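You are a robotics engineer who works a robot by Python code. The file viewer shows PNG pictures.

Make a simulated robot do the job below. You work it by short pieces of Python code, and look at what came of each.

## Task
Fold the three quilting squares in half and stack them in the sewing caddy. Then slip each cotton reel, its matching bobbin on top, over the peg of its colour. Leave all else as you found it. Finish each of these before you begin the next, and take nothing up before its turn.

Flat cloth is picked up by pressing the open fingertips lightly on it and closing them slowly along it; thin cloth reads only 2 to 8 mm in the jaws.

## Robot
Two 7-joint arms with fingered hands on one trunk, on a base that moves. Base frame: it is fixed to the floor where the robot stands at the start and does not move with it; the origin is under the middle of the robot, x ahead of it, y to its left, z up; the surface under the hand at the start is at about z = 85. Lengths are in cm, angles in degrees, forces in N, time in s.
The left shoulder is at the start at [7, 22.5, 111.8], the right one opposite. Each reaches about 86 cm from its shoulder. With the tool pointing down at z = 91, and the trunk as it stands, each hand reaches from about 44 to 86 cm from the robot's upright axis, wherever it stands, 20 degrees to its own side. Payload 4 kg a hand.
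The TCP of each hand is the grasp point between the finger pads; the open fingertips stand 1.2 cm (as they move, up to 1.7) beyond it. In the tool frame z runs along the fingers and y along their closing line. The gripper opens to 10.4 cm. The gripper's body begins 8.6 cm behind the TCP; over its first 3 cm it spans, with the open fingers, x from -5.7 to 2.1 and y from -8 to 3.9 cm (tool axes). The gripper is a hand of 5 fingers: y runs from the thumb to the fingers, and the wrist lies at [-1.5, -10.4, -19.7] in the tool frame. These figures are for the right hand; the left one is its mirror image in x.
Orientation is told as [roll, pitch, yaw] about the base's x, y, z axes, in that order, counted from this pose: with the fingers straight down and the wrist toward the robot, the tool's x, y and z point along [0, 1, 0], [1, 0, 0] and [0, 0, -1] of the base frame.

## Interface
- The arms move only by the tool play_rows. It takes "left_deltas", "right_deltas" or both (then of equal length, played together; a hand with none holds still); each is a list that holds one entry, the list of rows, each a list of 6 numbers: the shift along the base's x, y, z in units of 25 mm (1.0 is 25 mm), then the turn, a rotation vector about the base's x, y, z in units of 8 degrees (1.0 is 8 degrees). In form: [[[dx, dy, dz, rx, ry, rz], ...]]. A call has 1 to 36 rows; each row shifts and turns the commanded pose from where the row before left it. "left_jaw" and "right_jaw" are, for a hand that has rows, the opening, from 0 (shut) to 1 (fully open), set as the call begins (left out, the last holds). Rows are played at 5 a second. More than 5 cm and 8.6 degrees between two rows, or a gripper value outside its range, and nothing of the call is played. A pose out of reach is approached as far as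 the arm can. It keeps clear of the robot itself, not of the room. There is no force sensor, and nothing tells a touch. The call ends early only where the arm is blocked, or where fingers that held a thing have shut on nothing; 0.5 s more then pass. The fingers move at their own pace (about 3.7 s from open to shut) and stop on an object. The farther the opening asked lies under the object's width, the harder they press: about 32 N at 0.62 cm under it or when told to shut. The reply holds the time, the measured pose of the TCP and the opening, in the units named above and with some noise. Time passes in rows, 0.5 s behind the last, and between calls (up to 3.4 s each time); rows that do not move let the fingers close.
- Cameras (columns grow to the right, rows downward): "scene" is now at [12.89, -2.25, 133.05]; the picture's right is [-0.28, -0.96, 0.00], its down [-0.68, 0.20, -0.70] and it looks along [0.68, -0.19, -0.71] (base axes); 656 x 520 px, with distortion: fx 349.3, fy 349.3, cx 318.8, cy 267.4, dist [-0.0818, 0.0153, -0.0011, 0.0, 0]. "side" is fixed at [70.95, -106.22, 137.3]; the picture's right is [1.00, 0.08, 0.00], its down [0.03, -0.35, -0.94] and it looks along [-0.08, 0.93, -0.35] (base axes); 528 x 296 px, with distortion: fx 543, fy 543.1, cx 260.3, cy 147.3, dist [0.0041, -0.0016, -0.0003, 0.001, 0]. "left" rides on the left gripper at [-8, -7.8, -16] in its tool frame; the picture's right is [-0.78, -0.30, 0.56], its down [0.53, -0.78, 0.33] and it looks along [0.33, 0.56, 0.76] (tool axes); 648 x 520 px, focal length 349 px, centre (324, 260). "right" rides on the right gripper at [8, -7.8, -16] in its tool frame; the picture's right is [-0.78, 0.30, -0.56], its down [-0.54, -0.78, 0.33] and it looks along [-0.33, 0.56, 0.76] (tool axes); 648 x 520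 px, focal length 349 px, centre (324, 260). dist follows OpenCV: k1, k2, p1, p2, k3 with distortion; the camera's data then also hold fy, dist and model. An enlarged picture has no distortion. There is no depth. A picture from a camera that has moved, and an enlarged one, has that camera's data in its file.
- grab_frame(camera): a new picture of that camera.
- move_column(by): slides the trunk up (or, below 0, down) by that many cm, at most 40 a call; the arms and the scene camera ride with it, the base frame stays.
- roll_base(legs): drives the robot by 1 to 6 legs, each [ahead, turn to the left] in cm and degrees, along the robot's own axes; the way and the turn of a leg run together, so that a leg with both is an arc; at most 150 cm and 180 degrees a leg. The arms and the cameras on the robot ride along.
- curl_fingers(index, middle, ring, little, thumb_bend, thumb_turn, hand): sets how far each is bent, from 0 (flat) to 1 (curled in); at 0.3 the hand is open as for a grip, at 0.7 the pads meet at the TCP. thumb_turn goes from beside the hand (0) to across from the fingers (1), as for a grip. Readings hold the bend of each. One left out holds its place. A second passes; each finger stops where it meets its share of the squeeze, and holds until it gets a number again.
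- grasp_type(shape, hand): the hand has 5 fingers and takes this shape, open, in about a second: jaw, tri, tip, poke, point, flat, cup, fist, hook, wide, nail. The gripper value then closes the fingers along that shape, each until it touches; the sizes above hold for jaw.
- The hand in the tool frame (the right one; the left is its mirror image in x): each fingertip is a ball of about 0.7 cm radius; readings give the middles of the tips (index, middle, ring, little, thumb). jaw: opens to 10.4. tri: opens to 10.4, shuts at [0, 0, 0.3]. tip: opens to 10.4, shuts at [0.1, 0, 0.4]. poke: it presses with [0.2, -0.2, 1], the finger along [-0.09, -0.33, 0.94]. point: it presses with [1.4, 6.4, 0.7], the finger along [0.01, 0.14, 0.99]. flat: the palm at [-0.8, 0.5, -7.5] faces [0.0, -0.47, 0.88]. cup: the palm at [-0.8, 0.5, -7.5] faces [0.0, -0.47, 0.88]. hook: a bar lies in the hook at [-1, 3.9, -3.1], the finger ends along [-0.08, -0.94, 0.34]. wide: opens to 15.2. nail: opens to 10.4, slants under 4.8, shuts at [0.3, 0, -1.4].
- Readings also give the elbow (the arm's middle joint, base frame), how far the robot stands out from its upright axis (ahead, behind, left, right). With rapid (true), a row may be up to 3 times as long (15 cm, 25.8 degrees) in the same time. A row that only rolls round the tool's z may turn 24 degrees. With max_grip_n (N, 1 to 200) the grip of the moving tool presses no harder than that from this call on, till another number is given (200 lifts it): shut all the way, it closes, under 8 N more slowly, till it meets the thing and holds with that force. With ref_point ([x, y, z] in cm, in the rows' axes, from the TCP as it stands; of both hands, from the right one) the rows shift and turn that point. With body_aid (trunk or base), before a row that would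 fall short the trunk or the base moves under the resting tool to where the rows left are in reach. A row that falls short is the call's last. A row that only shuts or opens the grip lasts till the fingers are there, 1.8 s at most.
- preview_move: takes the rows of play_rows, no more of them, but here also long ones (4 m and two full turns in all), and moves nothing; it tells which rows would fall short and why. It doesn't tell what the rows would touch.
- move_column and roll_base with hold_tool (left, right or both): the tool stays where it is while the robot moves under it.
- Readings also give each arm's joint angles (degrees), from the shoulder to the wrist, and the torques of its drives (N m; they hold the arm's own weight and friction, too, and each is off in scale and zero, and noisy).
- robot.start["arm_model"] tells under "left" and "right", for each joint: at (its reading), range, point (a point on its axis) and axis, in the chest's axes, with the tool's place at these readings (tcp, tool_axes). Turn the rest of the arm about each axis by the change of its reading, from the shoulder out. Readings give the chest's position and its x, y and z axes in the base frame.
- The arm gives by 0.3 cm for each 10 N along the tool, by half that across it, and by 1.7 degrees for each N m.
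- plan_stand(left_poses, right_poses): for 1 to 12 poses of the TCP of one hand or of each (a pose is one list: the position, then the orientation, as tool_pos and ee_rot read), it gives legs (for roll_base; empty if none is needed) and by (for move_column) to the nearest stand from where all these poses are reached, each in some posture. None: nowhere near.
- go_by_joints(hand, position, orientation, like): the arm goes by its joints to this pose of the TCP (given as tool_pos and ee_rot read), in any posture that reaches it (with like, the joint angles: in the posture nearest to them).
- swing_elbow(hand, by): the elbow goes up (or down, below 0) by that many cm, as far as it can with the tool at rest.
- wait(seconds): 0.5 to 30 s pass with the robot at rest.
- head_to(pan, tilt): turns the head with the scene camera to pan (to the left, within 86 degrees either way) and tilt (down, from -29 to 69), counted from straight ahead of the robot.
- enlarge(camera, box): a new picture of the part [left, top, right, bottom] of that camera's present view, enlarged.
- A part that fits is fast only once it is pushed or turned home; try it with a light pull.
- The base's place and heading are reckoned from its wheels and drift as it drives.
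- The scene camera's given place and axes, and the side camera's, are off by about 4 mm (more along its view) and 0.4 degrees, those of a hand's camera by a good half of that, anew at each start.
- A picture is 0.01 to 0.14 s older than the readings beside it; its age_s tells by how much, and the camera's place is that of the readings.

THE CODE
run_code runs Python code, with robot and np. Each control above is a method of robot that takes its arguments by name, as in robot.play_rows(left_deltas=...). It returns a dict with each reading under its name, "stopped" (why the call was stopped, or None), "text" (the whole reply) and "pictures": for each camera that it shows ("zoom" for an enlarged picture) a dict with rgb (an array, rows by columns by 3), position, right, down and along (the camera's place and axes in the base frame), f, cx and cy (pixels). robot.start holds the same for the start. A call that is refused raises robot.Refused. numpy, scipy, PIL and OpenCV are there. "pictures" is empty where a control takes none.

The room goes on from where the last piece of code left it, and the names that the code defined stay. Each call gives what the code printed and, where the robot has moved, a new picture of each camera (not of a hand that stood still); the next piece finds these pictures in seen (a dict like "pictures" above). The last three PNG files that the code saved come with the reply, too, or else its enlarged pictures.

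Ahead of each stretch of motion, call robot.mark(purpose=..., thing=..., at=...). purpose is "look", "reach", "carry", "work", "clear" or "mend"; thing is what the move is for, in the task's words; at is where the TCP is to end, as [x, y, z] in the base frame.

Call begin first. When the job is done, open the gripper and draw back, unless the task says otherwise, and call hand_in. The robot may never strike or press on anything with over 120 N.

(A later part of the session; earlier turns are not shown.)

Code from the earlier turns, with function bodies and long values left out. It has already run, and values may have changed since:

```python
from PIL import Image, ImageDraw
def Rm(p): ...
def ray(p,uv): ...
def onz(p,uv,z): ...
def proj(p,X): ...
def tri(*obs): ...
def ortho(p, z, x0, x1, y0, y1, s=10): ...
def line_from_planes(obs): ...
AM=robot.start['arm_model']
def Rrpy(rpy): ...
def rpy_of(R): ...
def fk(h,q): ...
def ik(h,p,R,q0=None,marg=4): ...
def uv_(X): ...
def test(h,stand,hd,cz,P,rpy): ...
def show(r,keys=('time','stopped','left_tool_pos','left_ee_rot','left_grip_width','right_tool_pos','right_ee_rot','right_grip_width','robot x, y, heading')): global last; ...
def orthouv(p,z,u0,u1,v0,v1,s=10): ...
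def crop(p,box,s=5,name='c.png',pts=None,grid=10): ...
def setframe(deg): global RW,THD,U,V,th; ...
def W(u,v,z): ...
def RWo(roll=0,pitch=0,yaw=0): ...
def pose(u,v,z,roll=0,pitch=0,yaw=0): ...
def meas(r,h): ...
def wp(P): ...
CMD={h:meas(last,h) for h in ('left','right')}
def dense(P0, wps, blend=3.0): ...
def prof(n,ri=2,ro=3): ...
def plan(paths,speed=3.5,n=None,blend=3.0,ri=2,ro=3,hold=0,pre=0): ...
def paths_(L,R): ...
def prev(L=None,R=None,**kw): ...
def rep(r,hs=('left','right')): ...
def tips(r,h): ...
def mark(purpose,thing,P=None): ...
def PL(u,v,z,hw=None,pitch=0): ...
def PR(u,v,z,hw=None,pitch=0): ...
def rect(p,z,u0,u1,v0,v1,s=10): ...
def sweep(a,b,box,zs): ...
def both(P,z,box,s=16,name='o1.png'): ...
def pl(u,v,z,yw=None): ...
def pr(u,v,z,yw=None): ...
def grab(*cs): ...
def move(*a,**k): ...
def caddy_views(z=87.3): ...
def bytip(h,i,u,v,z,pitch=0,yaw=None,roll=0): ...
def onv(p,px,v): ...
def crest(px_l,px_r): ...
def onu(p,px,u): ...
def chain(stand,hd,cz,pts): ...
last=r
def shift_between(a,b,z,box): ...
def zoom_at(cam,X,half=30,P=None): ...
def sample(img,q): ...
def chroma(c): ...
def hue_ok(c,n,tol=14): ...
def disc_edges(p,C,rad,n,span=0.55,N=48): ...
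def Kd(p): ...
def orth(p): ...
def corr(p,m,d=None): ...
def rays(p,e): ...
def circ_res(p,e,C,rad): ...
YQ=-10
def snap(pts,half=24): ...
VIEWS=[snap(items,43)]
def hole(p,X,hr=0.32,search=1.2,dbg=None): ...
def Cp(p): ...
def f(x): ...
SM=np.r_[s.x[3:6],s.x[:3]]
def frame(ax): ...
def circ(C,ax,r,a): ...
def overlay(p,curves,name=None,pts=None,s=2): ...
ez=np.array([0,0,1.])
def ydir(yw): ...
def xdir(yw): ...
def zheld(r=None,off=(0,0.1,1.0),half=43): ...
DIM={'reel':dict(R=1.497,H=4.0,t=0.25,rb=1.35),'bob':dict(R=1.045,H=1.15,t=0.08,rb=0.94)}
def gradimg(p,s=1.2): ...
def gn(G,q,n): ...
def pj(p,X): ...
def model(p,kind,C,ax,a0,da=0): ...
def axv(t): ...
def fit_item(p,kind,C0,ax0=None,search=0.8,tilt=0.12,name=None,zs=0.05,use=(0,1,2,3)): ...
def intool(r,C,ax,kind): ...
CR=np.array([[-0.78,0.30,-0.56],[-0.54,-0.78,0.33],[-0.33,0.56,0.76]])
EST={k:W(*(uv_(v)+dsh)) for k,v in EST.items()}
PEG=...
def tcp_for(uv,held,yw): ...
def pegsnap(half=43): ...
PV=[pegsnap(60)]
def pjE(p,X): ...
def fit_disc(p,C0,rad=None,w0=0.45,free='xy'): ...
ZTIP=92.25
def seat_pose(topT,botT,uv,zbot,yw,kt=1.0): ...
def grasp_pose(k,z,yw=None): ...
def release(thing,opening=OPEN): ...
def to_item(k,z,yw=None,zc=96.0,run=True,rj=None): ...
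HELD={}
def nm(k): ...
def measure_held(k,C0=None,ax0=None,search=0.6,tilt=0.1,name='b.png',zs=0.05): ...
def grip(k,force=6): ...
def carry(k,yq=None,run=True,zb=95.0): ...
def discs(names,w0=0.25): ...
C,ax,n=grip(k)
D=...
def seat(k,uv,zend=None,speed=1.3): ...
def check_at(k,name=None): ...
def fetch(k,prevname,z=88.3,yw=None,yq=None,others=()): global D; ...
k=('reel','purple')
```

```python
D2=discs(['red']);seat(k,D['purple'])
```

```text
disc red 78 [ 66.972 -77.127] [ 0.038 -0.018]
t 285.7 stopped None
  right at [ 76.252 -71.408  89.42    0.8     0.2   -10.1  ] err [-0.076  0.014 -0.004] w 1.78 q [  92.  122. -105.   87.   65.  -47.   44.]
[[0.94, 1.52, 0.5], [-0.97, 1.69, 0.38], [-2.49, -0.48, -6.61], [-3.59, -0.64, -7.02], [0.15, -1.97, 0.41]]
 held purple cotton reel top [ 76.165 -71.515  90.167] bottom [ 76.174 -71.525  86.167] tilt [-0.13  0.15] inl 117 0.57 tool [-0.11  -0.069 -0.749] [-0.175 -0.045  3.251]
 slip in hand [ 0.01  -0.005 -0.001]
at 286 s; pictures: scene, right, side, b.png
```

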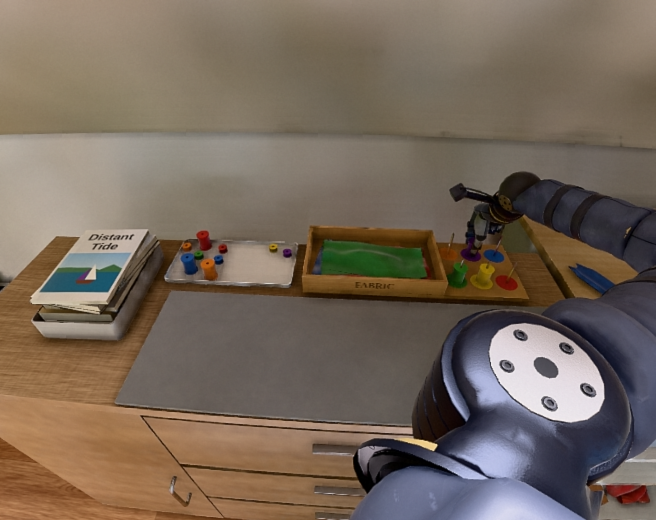

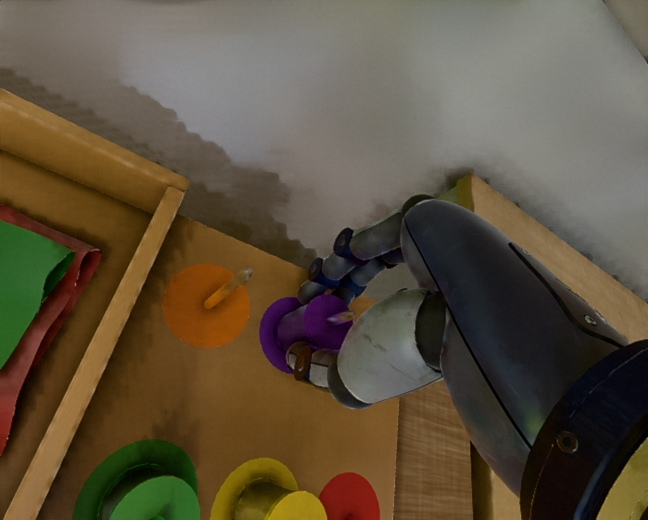

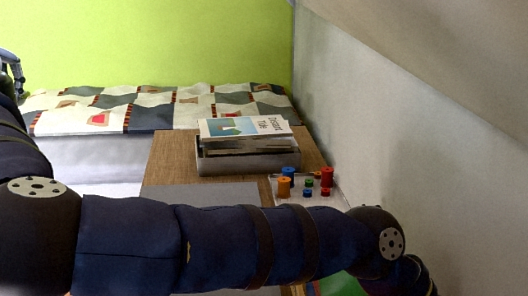

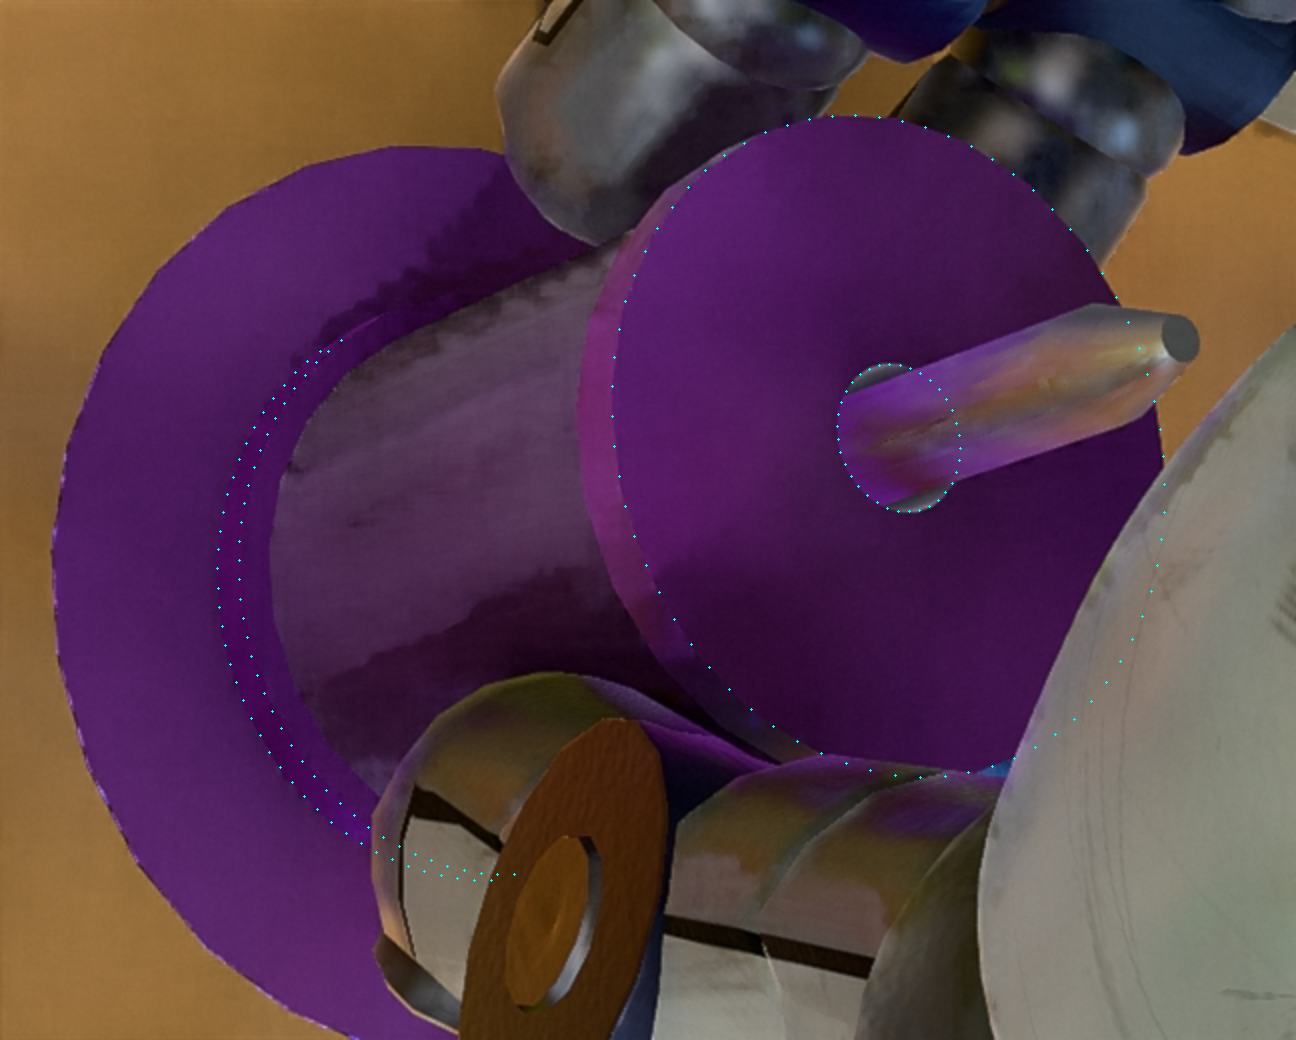

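```python
print(AM['right']['range'])
PEG['red']=D2['red'];PEG['blue']=PEG['purple']+PEG['red']-PEG['yellow']
k=('reel','orange')
if 'every row is in reach' in to_item(k,88.3,run=False)['text']: fetch(k,'purple cotton reel')
```

```text
[[-66.0, 170.0], [-23.0, 147.0], [-147.0, 147.0], [2.0, 144.0], [-164.0, 164.0], [-115.0, 115.0], [-172.0, 172.0]]
25 rows: every row is in reach
right fingertips at the last pose, as now bent (base frame): [[67.5, 2.3, 87.8], [68.6, 0.8, 87.9], [67.5, -1.7, 94.9], [68.0, -2.8, 95.4], [64.9, -0.3, 87.9]]
t 287.5 stopped None
  right at [ 76.233 -71.404  89.45    0.8     0.2   -10.1  ] err [-0.096  0.018  0.026] w 4.7 q [  92.  122. -105.   87.   65.  -47.   44.]
t 292.9 stopped None
  right at [ 65.756 -11.326  88.29    0.     -0.1    20.   ] err [-0.116  0.152 -0.01 ] w 4.67 q [ 81.  51. -93.  84.  48. -69.  80.]
 before grip [ 65.964 -11.483  89.047] moved [ 0.035  0.007 -0.094] 149 0.42 tool [-0.218  0.143 -0.757]
t 295.0 stopped None
  right at [ 65.755 -11.387  88.31    0.     -0.1    20.   ] err [-0.117  0.092  0.01 ] w 2.11 q [ 81.  51. -93.  85.  48. -69.  80.]
[[0.85, 1.46, 0.39], [-0.92, 1.83, 0.43], [-2.46, -0.73, -6.18], [-3.55, -0.66, -6.81], [0.02, -2.06, 0.34]]
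 held orange cotton reel top [ 65.796 -11.623  89.115] bottom [ 65.814 -11.704  85.116] tilt [-0.25  1.17] inl 117 0.44 tool [-0.236 -0.04  -0.805] [-0.318 -0.059  3.194]
22 rows: every row is in reach
right fingertips at the last pose, as now bent (base frame): [[88.2, -49.9, 96.0], [88.7, -51.7, 96.0], [86.1, -53.4, 102.5], [86.1, -54.6, 103.1], [84.8, -50.8, 96.0]]
t 300.1 stopped stopped in row 22 (right hand): the held thing left the tool; the commanded pose is now the measured one
  right at [ 76.21  -65.656  96.36    1.2    -0.3   -10.   ] err [-0.107  0.048  0.01 ] w 0.11 q [ 92. 120. -93.  95.  63. -61.  48.]
time: 300.1
left_tool_pos: [3.51, 8.28, 103.98]
left_ee_rot: [0.1, 0.0, 68.6]
left_grip_width: 1.4
left_shape: tri
left_bend: [0.65, 0.65, 0.95, 0.96, 0.65, 1.0]
left_fingertips: [[-0.94, 1.42, 0.39], [0.94, 1.44, 0.32], [2.5, -0.67, -5.53], [3.55, -0.81, -6.18], [0.04, -1.44, 0.32]]
left_joint angles: [75.8, 65.2, -59.8, 132.7, 63.0, -91.7, 63.8]
left_joint torques: [11.4, 1.01, 6.25, -1.39, -0.68, 0.17, 0.07]
left_elbow: [-31.3, -2.4, 114.6]
right_tool_pos: [86.81, -50.82, 96.36]
right_ee_rot: [1.2, -0.3, 0.4]
right_grip_width: 0.11
right_shape: tri
right_bend: [0.7, 0.68, 0.95, 0.96, 0.68, 1.0]
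right_fingertips: [[0.83, 0.48, 0.42], [-0.91, 0.89, 0.42], [-2.51, -0.72, -5.51], [-3.62, -0.89, -6.26], [-0.08, -0.93, 0.22]]
right_joint angles: [92.5, 119.7, -93.4, 94.7, 62.7, -61.0, 48.2]
right_joint torques: [-0.88, -2.1, 10.0, 1.36, -0.27, 0.65, -0.13]
right_elbow: [51.6, -71.7, 116.6]
right joints allow a turn about the tool's z of: [140.0, -110.0]
trunk travel left (down, up): [-66.9, 27.1]
robot x, y, heading: [7.01, -43.59, 66.1]
stands out: [52.0, 27.0, 59.0, 81.0]
chest position: [6.99, -43.65, 117.38]
chest axes: [[0.4048, 0.9144, -0.0001], [-0.9144, 0.4048, 0.0001], [0.0001, 0.0001, 1.0]]
head pan, tilt: [-52.0, 42.1]
stopped in row 22 (right hand): the held thing left the tool; the commanded pose is now the measured one
[[0.83, 0.48, 0.42], [-0.91, 0.89, 0.42], [-2.51, -0.72, -5.51], [-3.62, -0.89, -6.26], [-0.08, -0.93, 0.22]]
 held orange cotton reel top [ 76.012 -65.376  97.061] bottom [ 76.419 -65.801  93.105] tilt [-5.83  6.08] inl 33 0.77 tool [ 0.256 -0.24  -0.698] [-0.175  0.214  3.253]
 disc orange 139 [ 76.192 -65.95 ] [-0.038 -0.005]
at 300 s; pictures: scene, right, side, a.png, b.png
```

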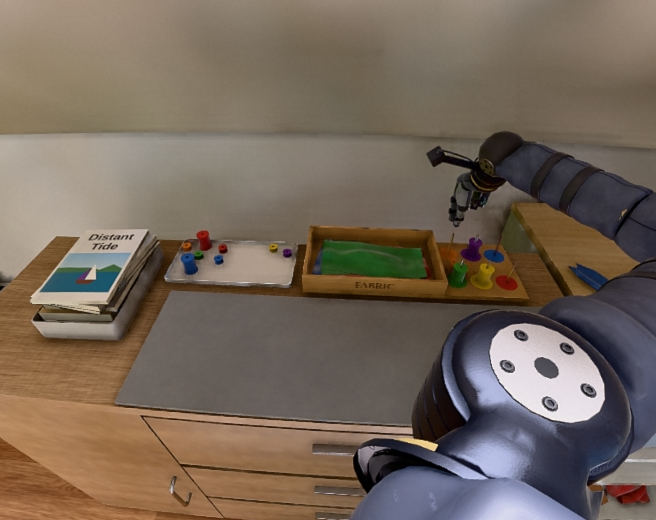

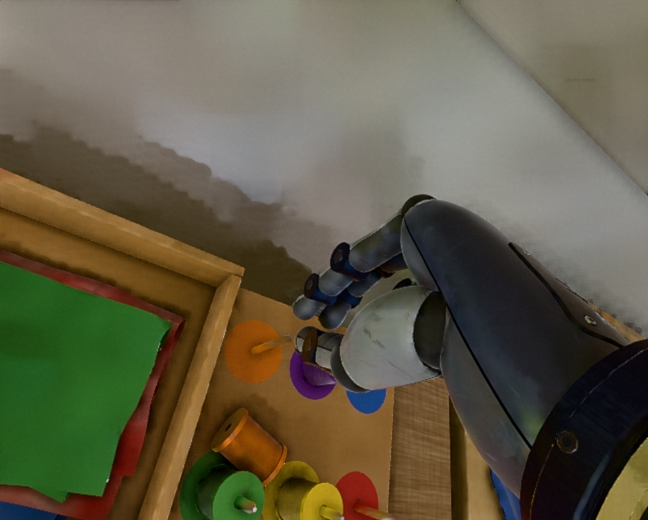

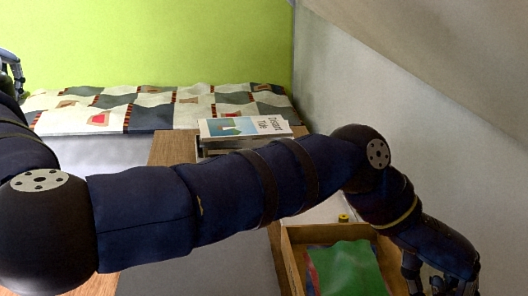

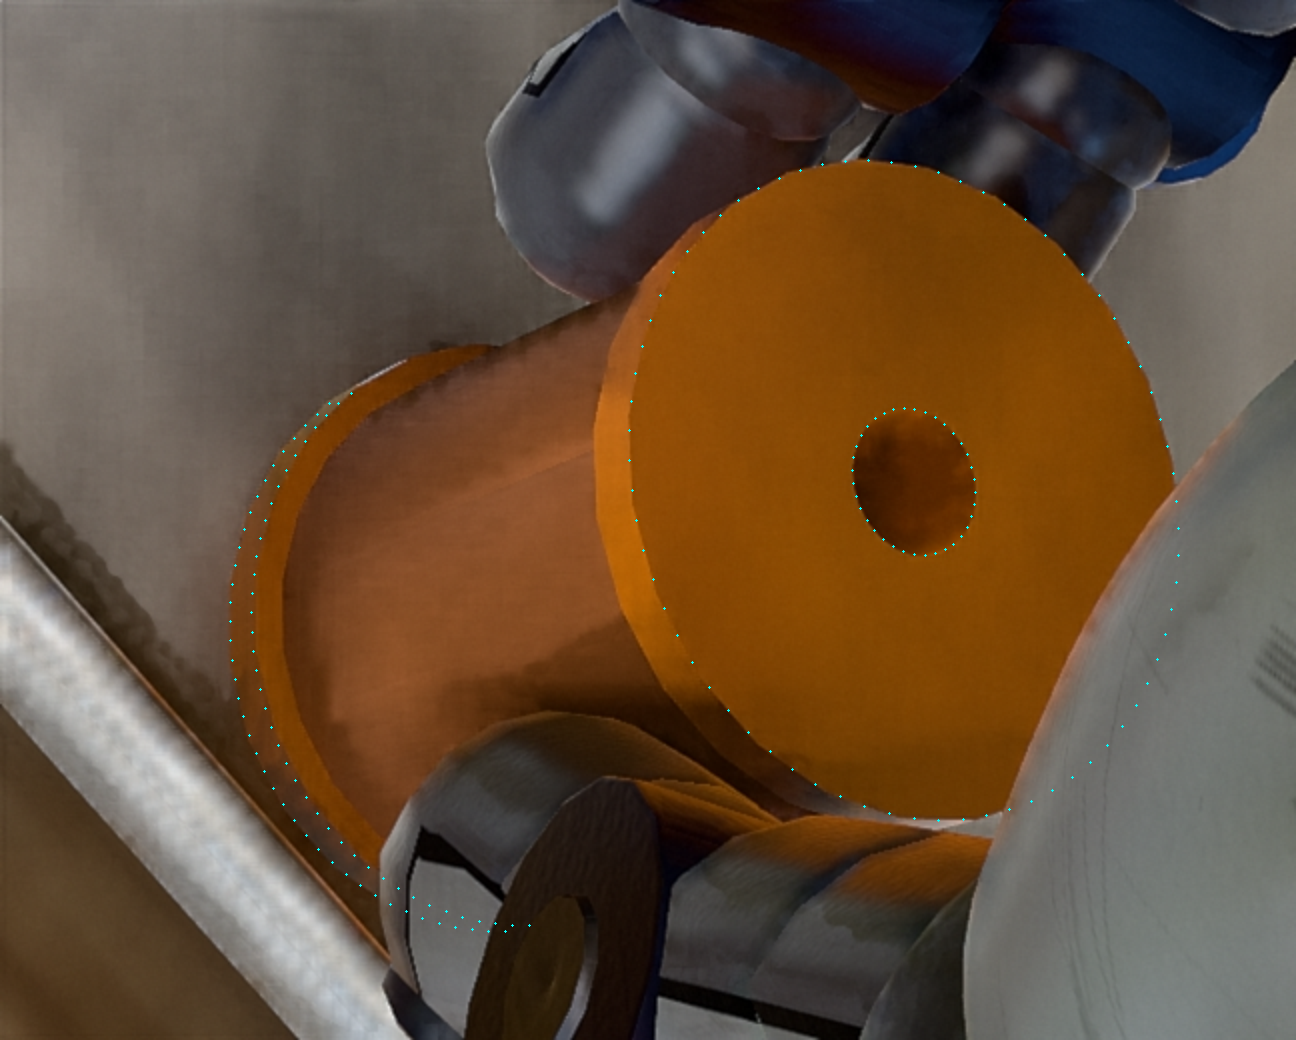

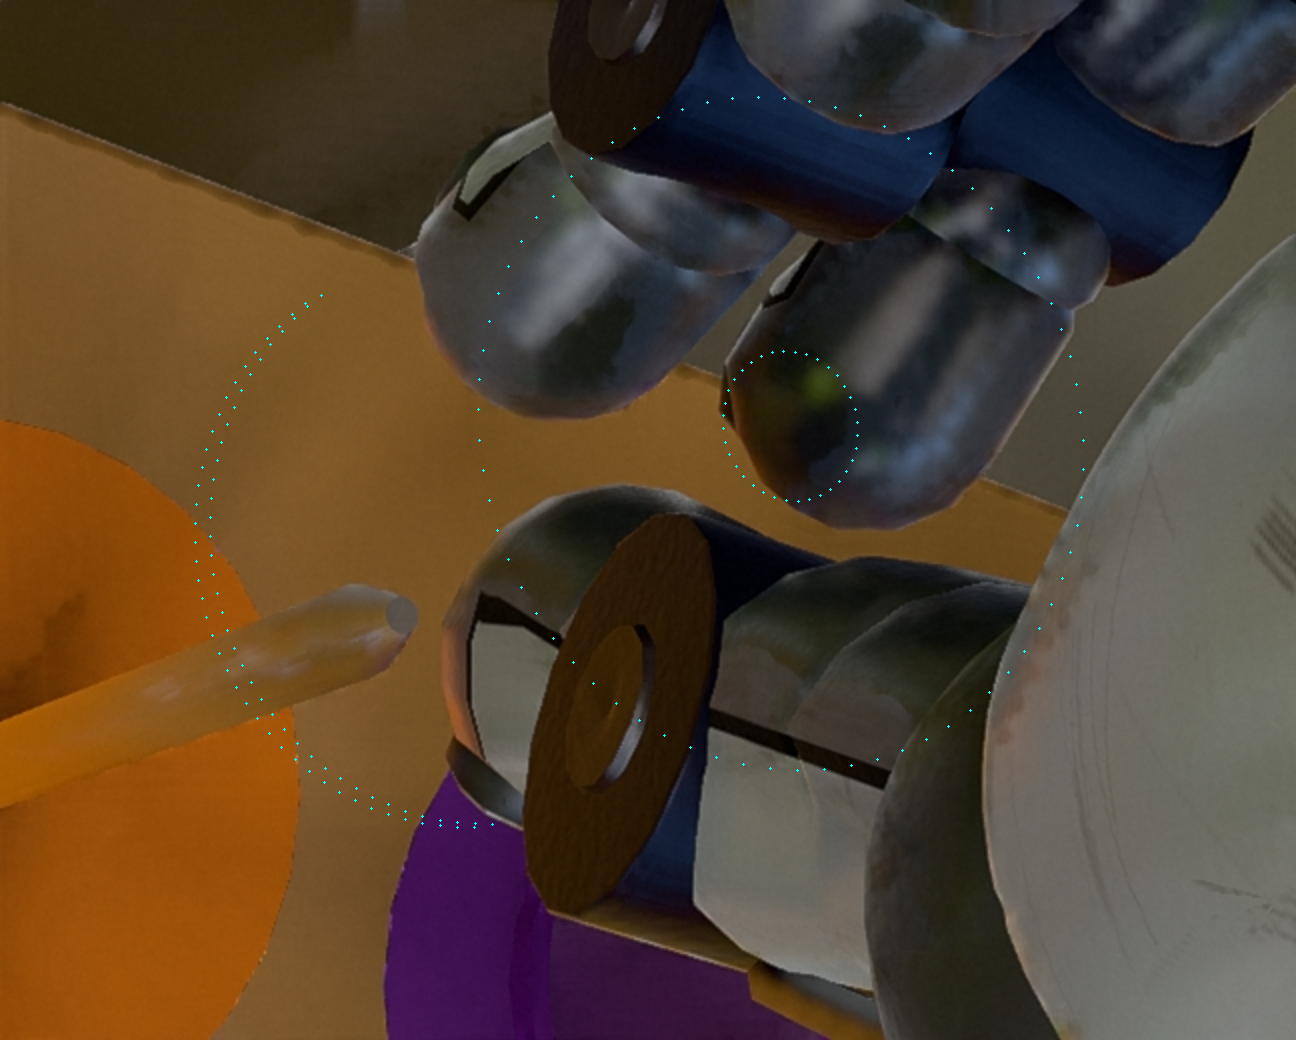

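```python
PF=grab('right','scene','side')
X0=onz(Cp(PF['right']),(250,447),87.6);print(uv_(X0))
zf=Cp(zoom_at('right',X0,60,PF));Image.fromarray(zf['rgb']).resize((1296,1040),Image.BICUBIC).save('a.png')
zs_=zoom_at('scene',W(72,-68,92),50,PF);Image.fromarray(zs_['rgb']).resize((1312,1040),Image.BICUBIC).save('b.png')
zd=zoom_at('side',W(76,-65.6,100),60,PF);Image.fromarray(zd['rgb']).resize((1056,592),Image.BICUBIC).save('c.png')
```

```text
[ 69.681 -66.815  87.6  ]
at 300 s; pictures: a.png, b.png, c.png
```

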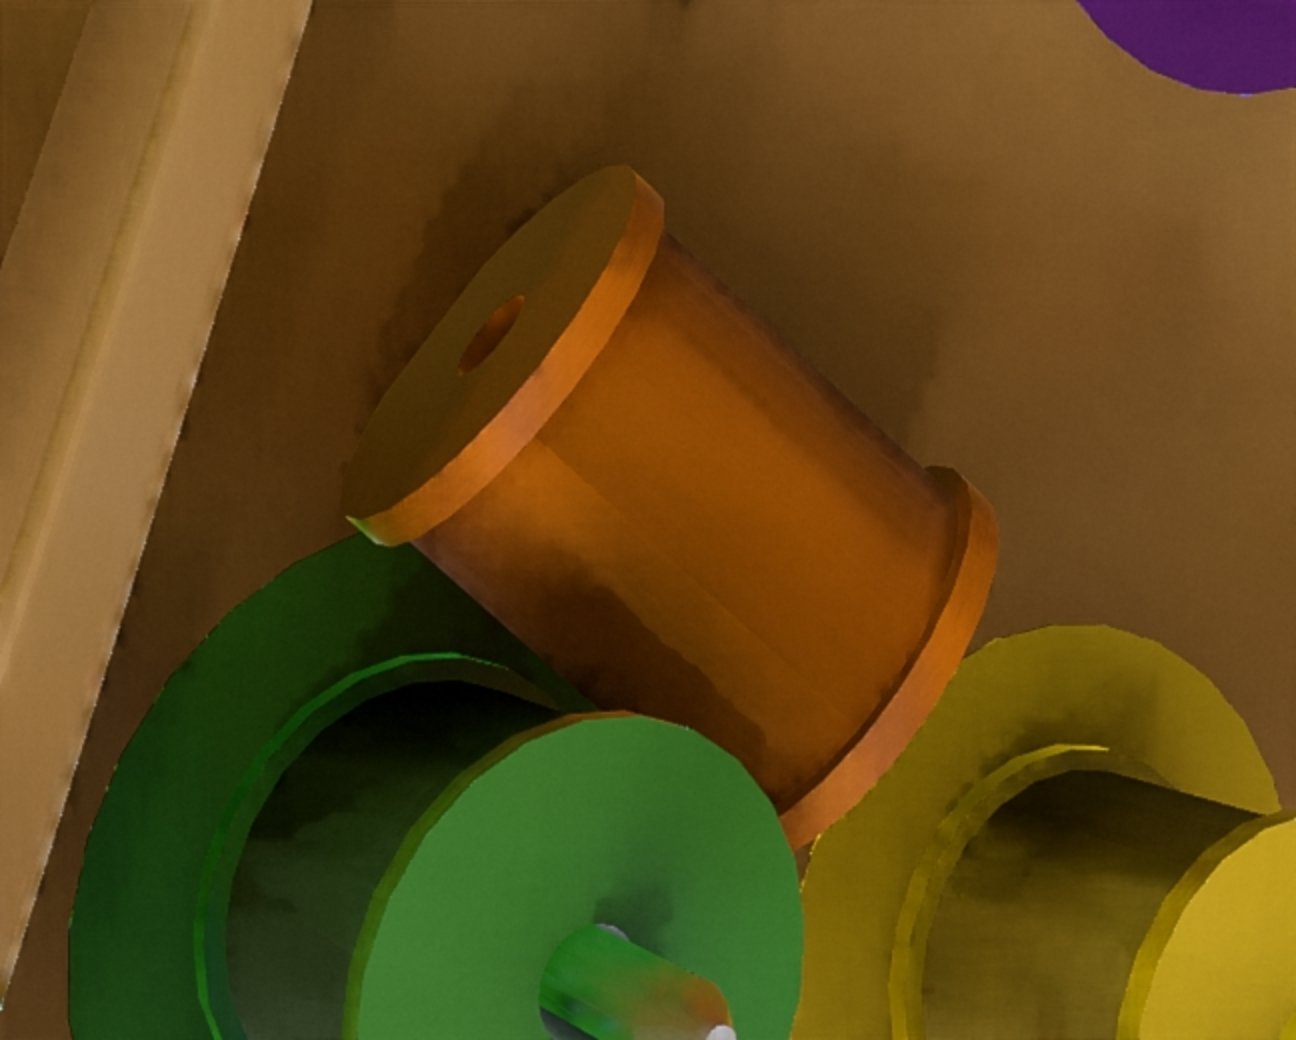

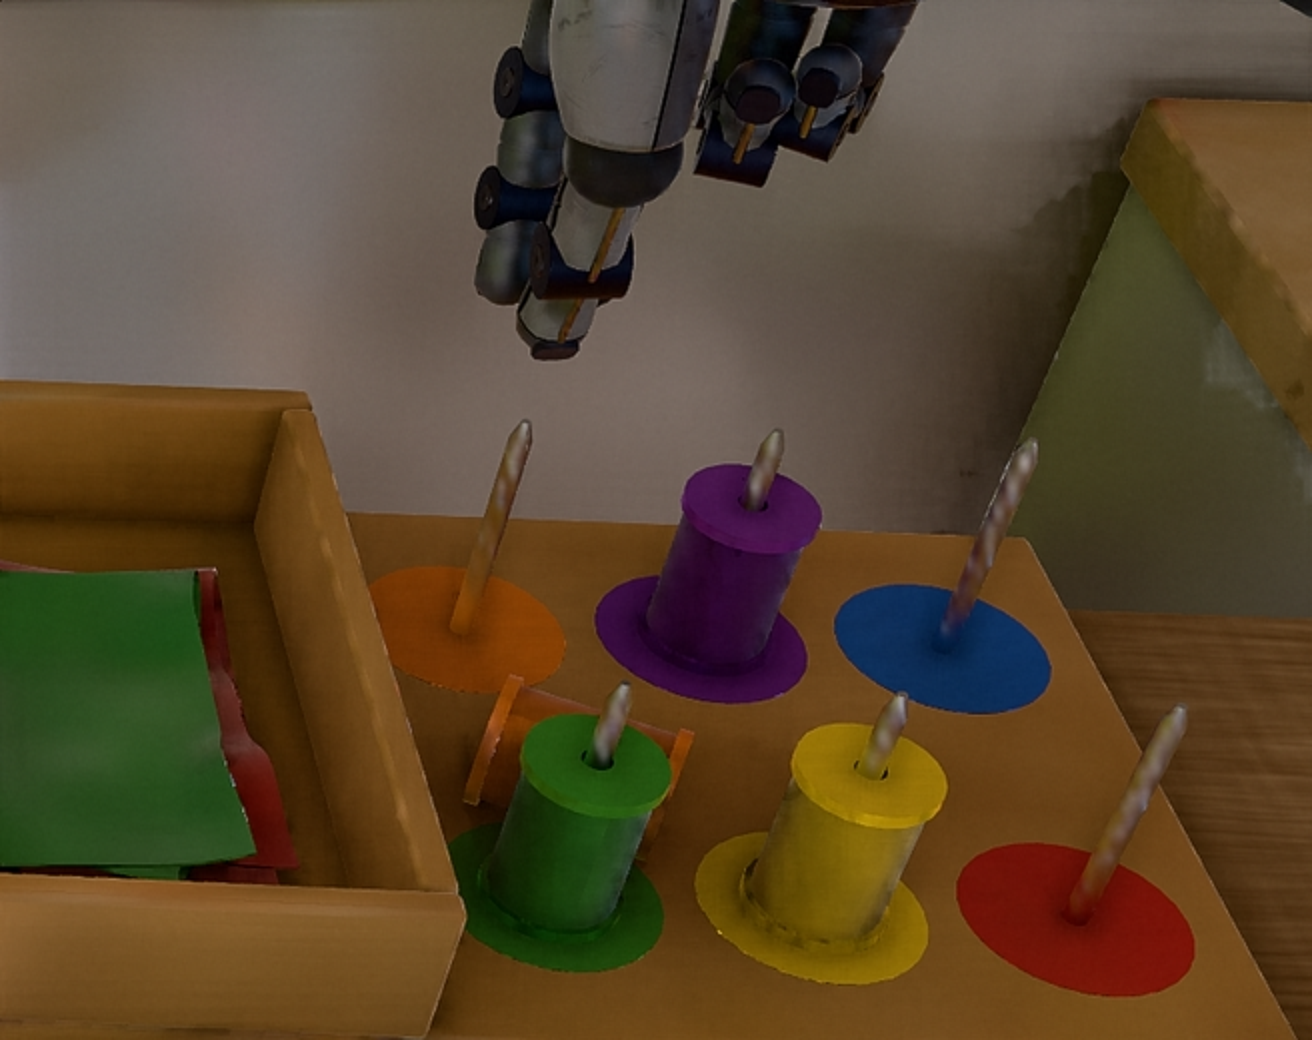

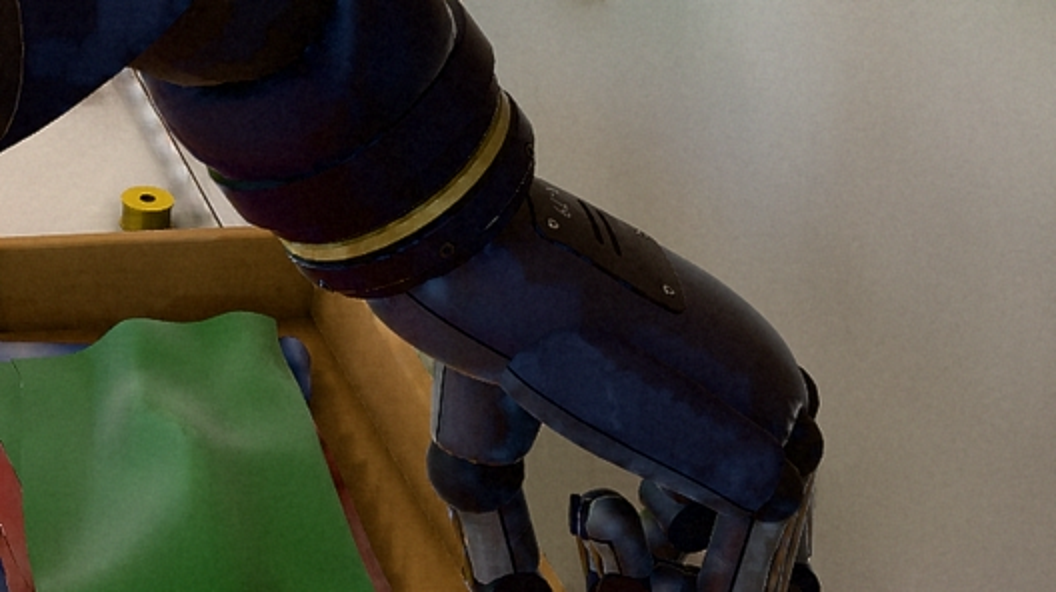

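```python
E1=onz(zf,(245,167),87.6);print(uv_(E1))
def lying(E1,ang):
    d=W(np.cos(np.radians(ang)),np.sin(np.radians(ang)),0);return d
G=gradimg(zf,1.5);best=(-1,)
def cf(C,ax,r,a):
    e1=np.cross(ez,ax);e1/=np.linalg.norm(e1);e2=np.cross(ax,e1);return C+r*(np.outer(np.cos(a),e1)+np.outer(np.sin(a),e2))
for ang in np.arange(45,90,0.5):
    d=lying(E1,ang);a=np.linspace(0.1,np.pi-0.1,40);cs=[(E1,1.5),(E1-.25*d,1.5),(E1-3.75*d,1.5),(E1-4*d,1.5)]
    q=pj(zf,np.vstack([cf(c,d,r_,a) for c,r_ in cs]));t=pj(zf,np.vstack([cf(c,d,r_,a+1e-3) for c,r_ in cs]))-q;t/=np.linalg.norm(t,axis=1)[:,None]
    s_=np.sqrt(gn(G,q[None],np.c_[t[:,1],-t[:,0]][None])).mean()
    if s_>best[0]:best=(s_,ang)
print(best);ang=best[1];d=lying(E1,ang);A=np.linspace(0,2*np.pi,60,endpoint=False)
print('centre',uv_(E1-2*d),'other end',uv_(E1-4*d))
overlay(zf,[cf(E1,d,1.5,A),cf(E1,d,.334,A),cf(E1-4*d,d,1.5,A)],'a.png')
for px in [(156,0),(100,160),(50,360),(0,500)]: print('caddy outer rim edge',uv_(onz(zf,px,89.85)))
# finger landmarks from both cameras
pp,R=meas(last,'right');print(last['right_fingertips'])
zh=Cp(zoom_at('right',pp+R@np.array([0,0,-2.5]),110,PF));Image.fromarray(zh['rgb']).resize((1296,1040),Image.BICUBIC).save('b.png')
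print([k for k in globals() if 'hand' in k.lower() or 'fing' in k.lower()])
print(robot.start.keys())
```

```text
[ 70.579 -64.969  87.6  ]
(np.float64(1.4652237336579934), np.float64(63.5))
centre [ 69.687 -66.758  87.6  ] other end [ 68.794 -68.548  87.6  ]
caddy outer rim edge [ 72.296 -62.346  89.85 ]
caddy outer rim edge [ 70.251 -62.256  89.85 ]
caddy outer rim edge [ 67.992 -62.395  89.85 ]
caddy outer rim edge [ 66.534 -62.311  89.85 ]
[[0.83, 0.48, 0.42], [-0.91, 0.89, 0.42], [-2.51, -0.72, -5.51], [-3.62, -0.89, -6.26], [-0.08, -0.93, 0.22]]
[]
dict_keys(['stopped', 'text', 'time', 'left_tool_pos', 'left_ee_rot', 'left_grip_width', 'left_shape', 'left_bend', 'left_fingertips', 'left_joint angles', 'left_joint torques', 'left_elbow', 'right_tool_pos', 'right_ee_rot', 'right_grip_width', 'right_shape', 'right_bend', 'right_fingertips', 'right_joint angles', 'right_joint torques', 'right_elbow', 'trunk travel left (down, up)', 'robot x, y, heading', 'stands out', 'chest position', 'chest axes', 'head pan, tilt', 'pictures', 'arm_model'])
at 300 s; pictures: a.png, b.png
```

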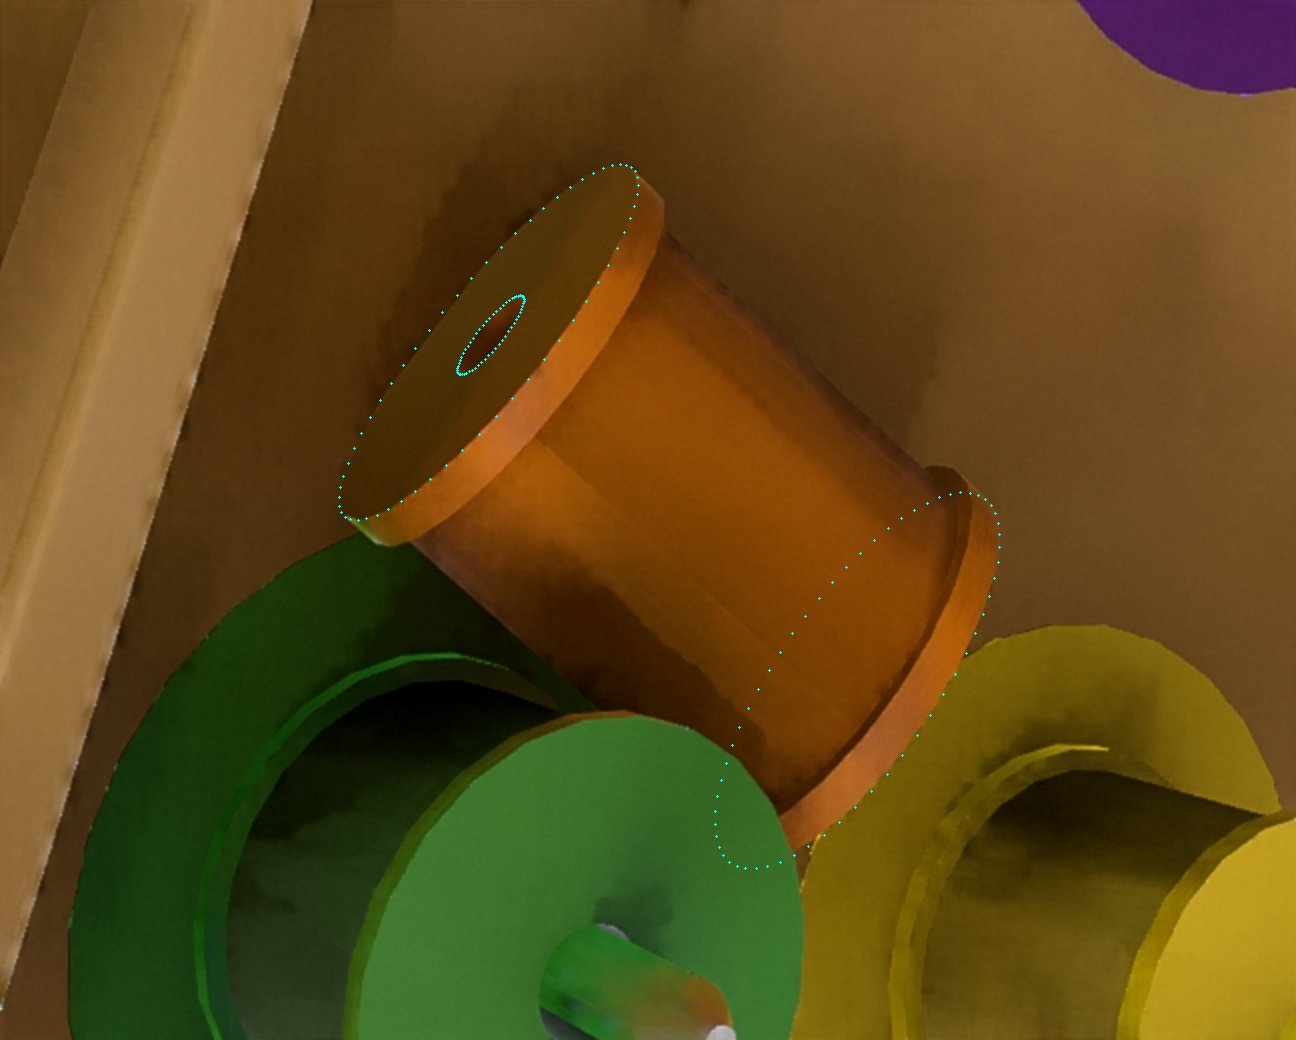

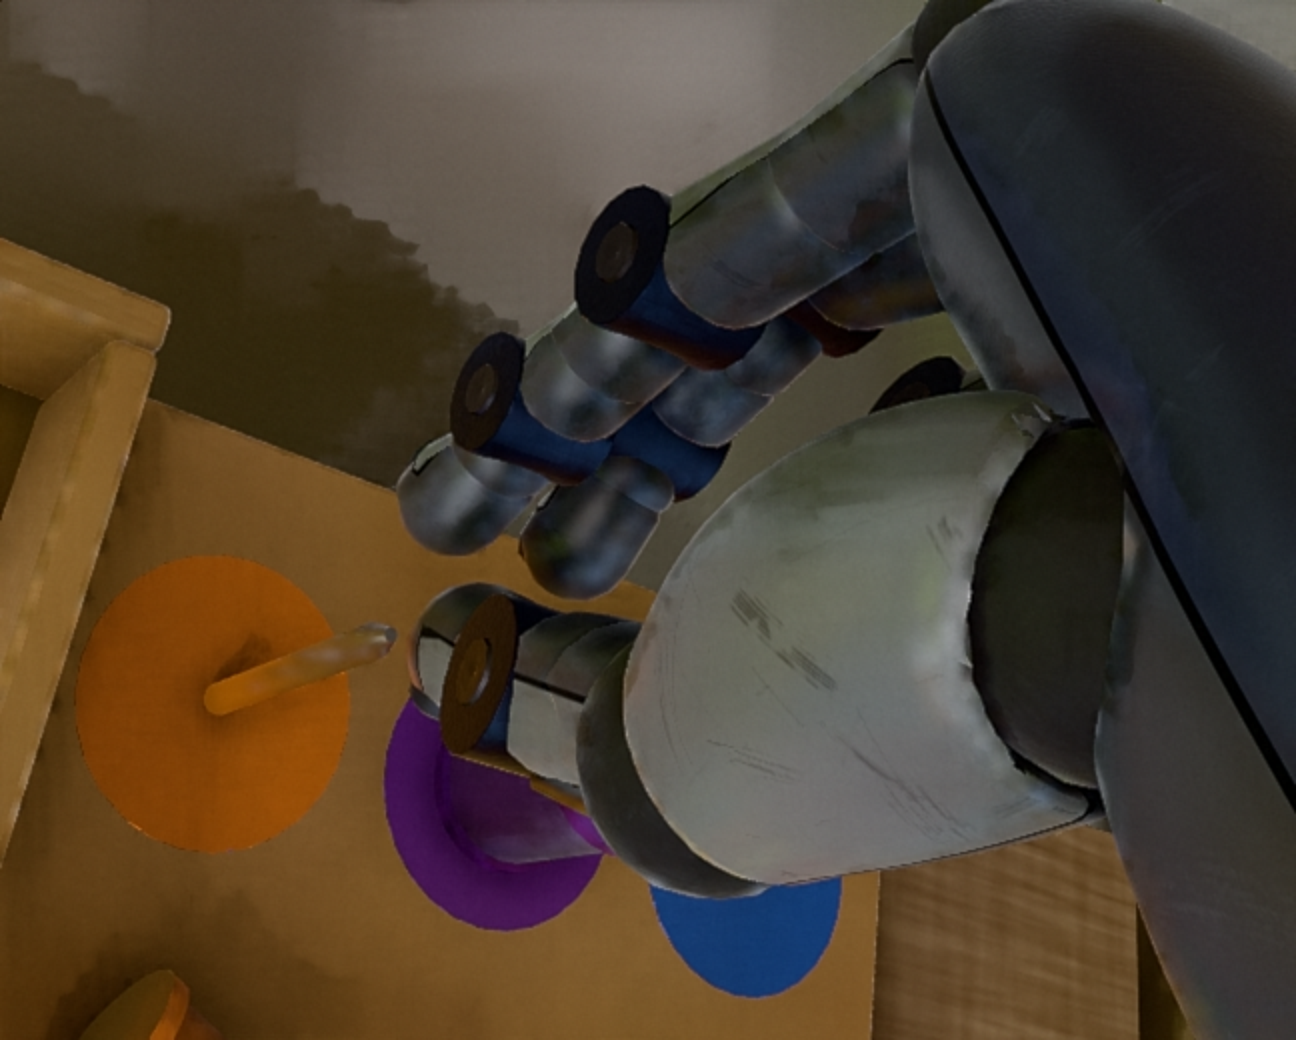

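```python
pp,R=meas(last,'right');T=lambda X:R.T@(X-pp)
zs2=corr(zs_,SM)
print('check peg tip',uv_(tri((zs2,(526/2-.25,422/2-.25)),(zh,(389/2-.25,635/2-.25)))[0]))
for n,a,b in [('index DIP face',(483,390),(485,198)),('index PIP face',(617,252),(507,80)),('thumb IP face',(475,672),(540,260)),('index tip',(455,497),(503,272))]:
    X,e=tri((zh,np.array(a)/2-.25),(zs2,np.array(b)/2-.25));print(n,T(X),e)
p=Cp(VIEWS[1]['full']);crop(p,[260,180,460,430],5,'a.png',grid=20)
p=Cp(PV[0]['full']);crop(p,[260,180,460,430],5,'b.png',grid=20)
```

```text
check peg tip [ 76.14  -65.713  92.267]
index DIP face [ 1.99   0.986 -0.872] [0.19, 0.19]
index PIP face [ 2.208  1.686 -3.42 ] [0.16, 0.16]
thumb IP face [ 1.157 -2.154 -1.438] [0.15, 0.15]
index tip [1.237 0.395 0.556] [0.2, 0.2]
at 300 s; pictures: a.png, b.png
```

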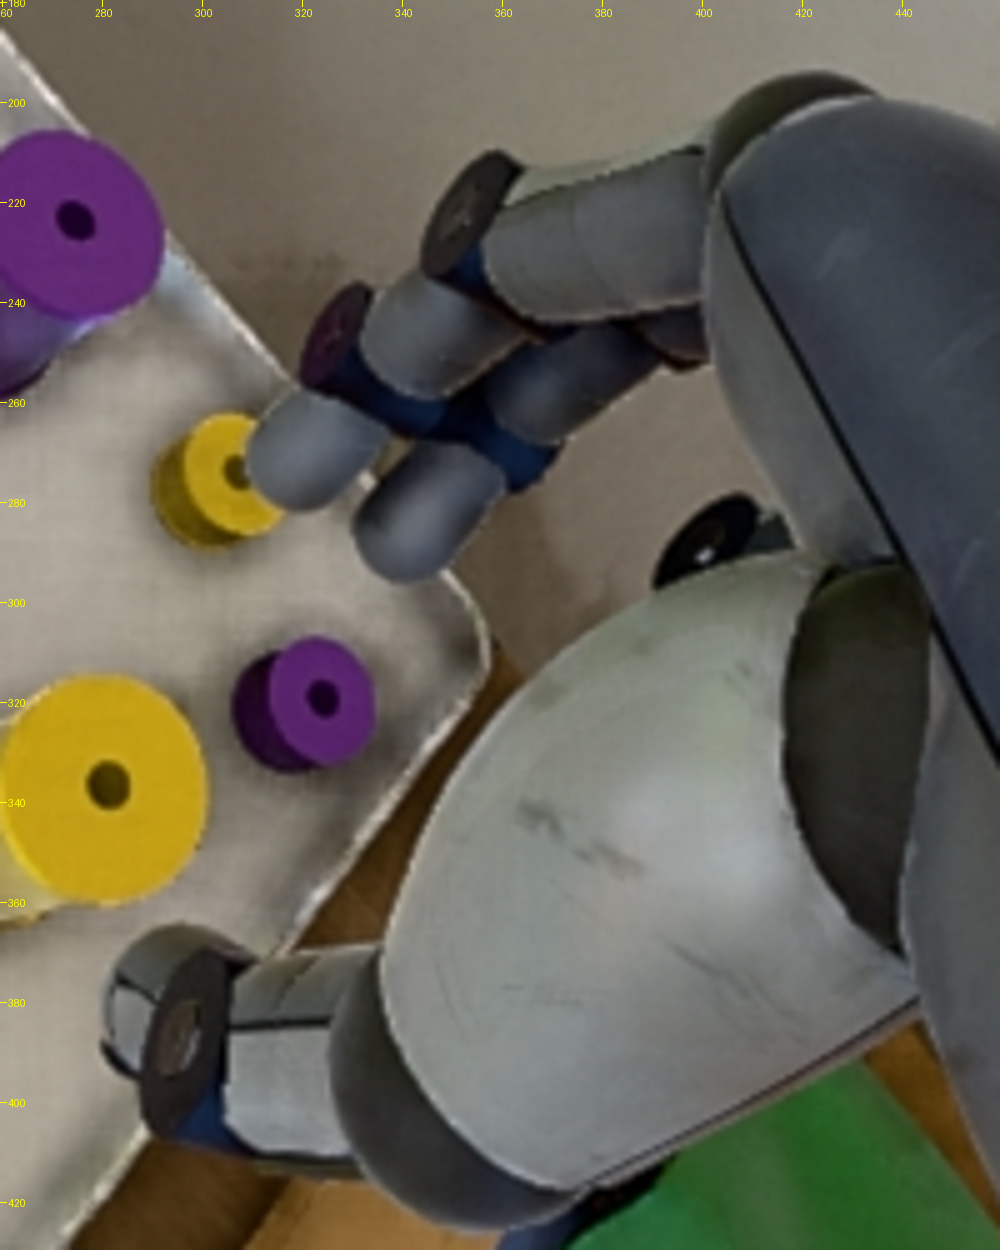

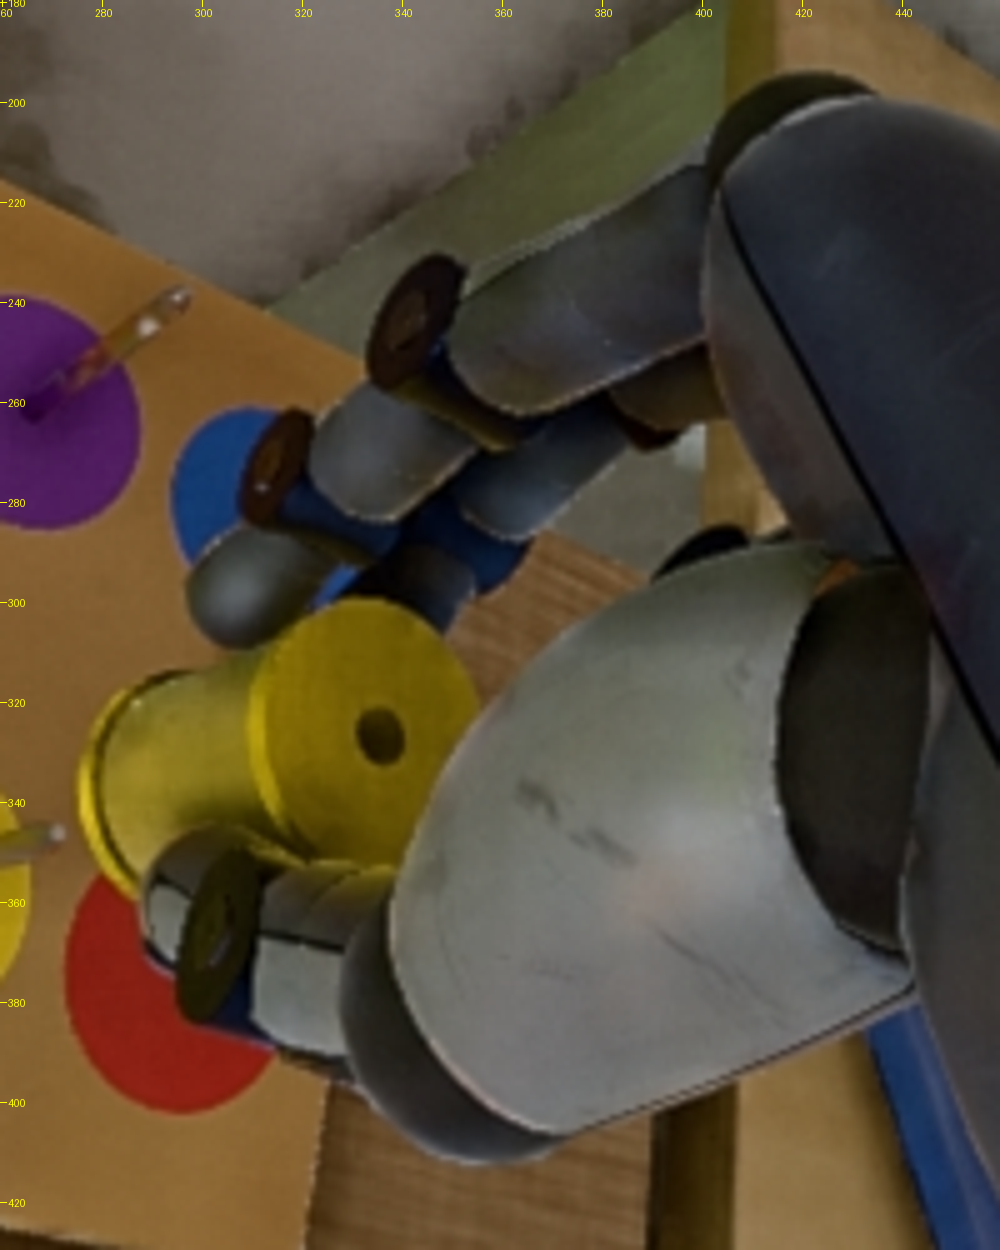

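```python
TC=dict(position=np.array([8,-7.8,-16.]),right=CR[0],down=CR[1],along=CR[2])
pc=Cp(PF['right']);TC=dict(pc);TC['position']=T(pc['position'])
for kk in ('right','down','along'):TC[kk]=R.T@pc[kk]
def onx(p,uv,x):
    o,v=ray(p,uv);return o+v*(x-o[0])/v[0]
ZC=dict(zh);ZC.update({kk:TC[kk] for kk in ('position','right','down','along')})
for n,a,x in [('DIP',(483,390),1.65),('PIP',(617,252),1.85),('IP',(475,672),0.9),('tip',(455,497),.85),('thumb MP',(705,765),0)]: print('w0.1',n,onx(ZC,np.array(a)/2-.25,x))
for w,L in (('4.94',[('DIP',(326.5,246.5),1.65),('PIP',(353.5,222),1.85),('IP',(295,387),.9),('tip',(319.5,271),.85),('MP',(356,395),0)]),('1.84',[('DIP',(314,272.5),1.65),('PIP',(342,243.5),1.85),('IP',(301.5,366),.9),('tip',(308,298),.85),('MP',(358,382),0)])):
    for n,a,x in L: print(w,n,onx(TC,a,x))
print('radii: DIP',12.0*17/349,'PIP',14*15/349,'IP',19*15.5/349,'MP',31*13/349)
```

```text
w0.1 DIP [ 1.65   1.241 -0.553]
w0.1 PIP [ 1.85   2.058 -3.049]
w0.1 IP [ 0.9   -2.038 -1.263]
w0.1 tip [0.85  0.654 0.942]
w0.1 thumb MP [ 0.    -2.947 -4.283]
4.94 DIP [ 1.65   3.892 -0.751]
4.94 PIP [ 1.85   4.194 -3.395]
4.94 IP [ 0.9   -4.129 -1.407]
4.94 tip [0.85  3.211 0.76 ]
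4.94 MP [ 0.    -4.229 -4.718]
1.84 DIP [ 1.65   2.129 -0.427]
1.84 PIP [ 1.85   2.907 -2.962]
1.84 IP [ 0.9   -3.133 -1.325]
1.84 tip [0.85  1.3   0.922]
1.84 MP [ 0.    -3.717 -4.641]
radii: DIP 0.5845272206303725 PIP 0.6017191977077364 IP 0.8438395415472779 MP 1.154727793696275
at 300 s; pictures: none, as the robot has not moved
```

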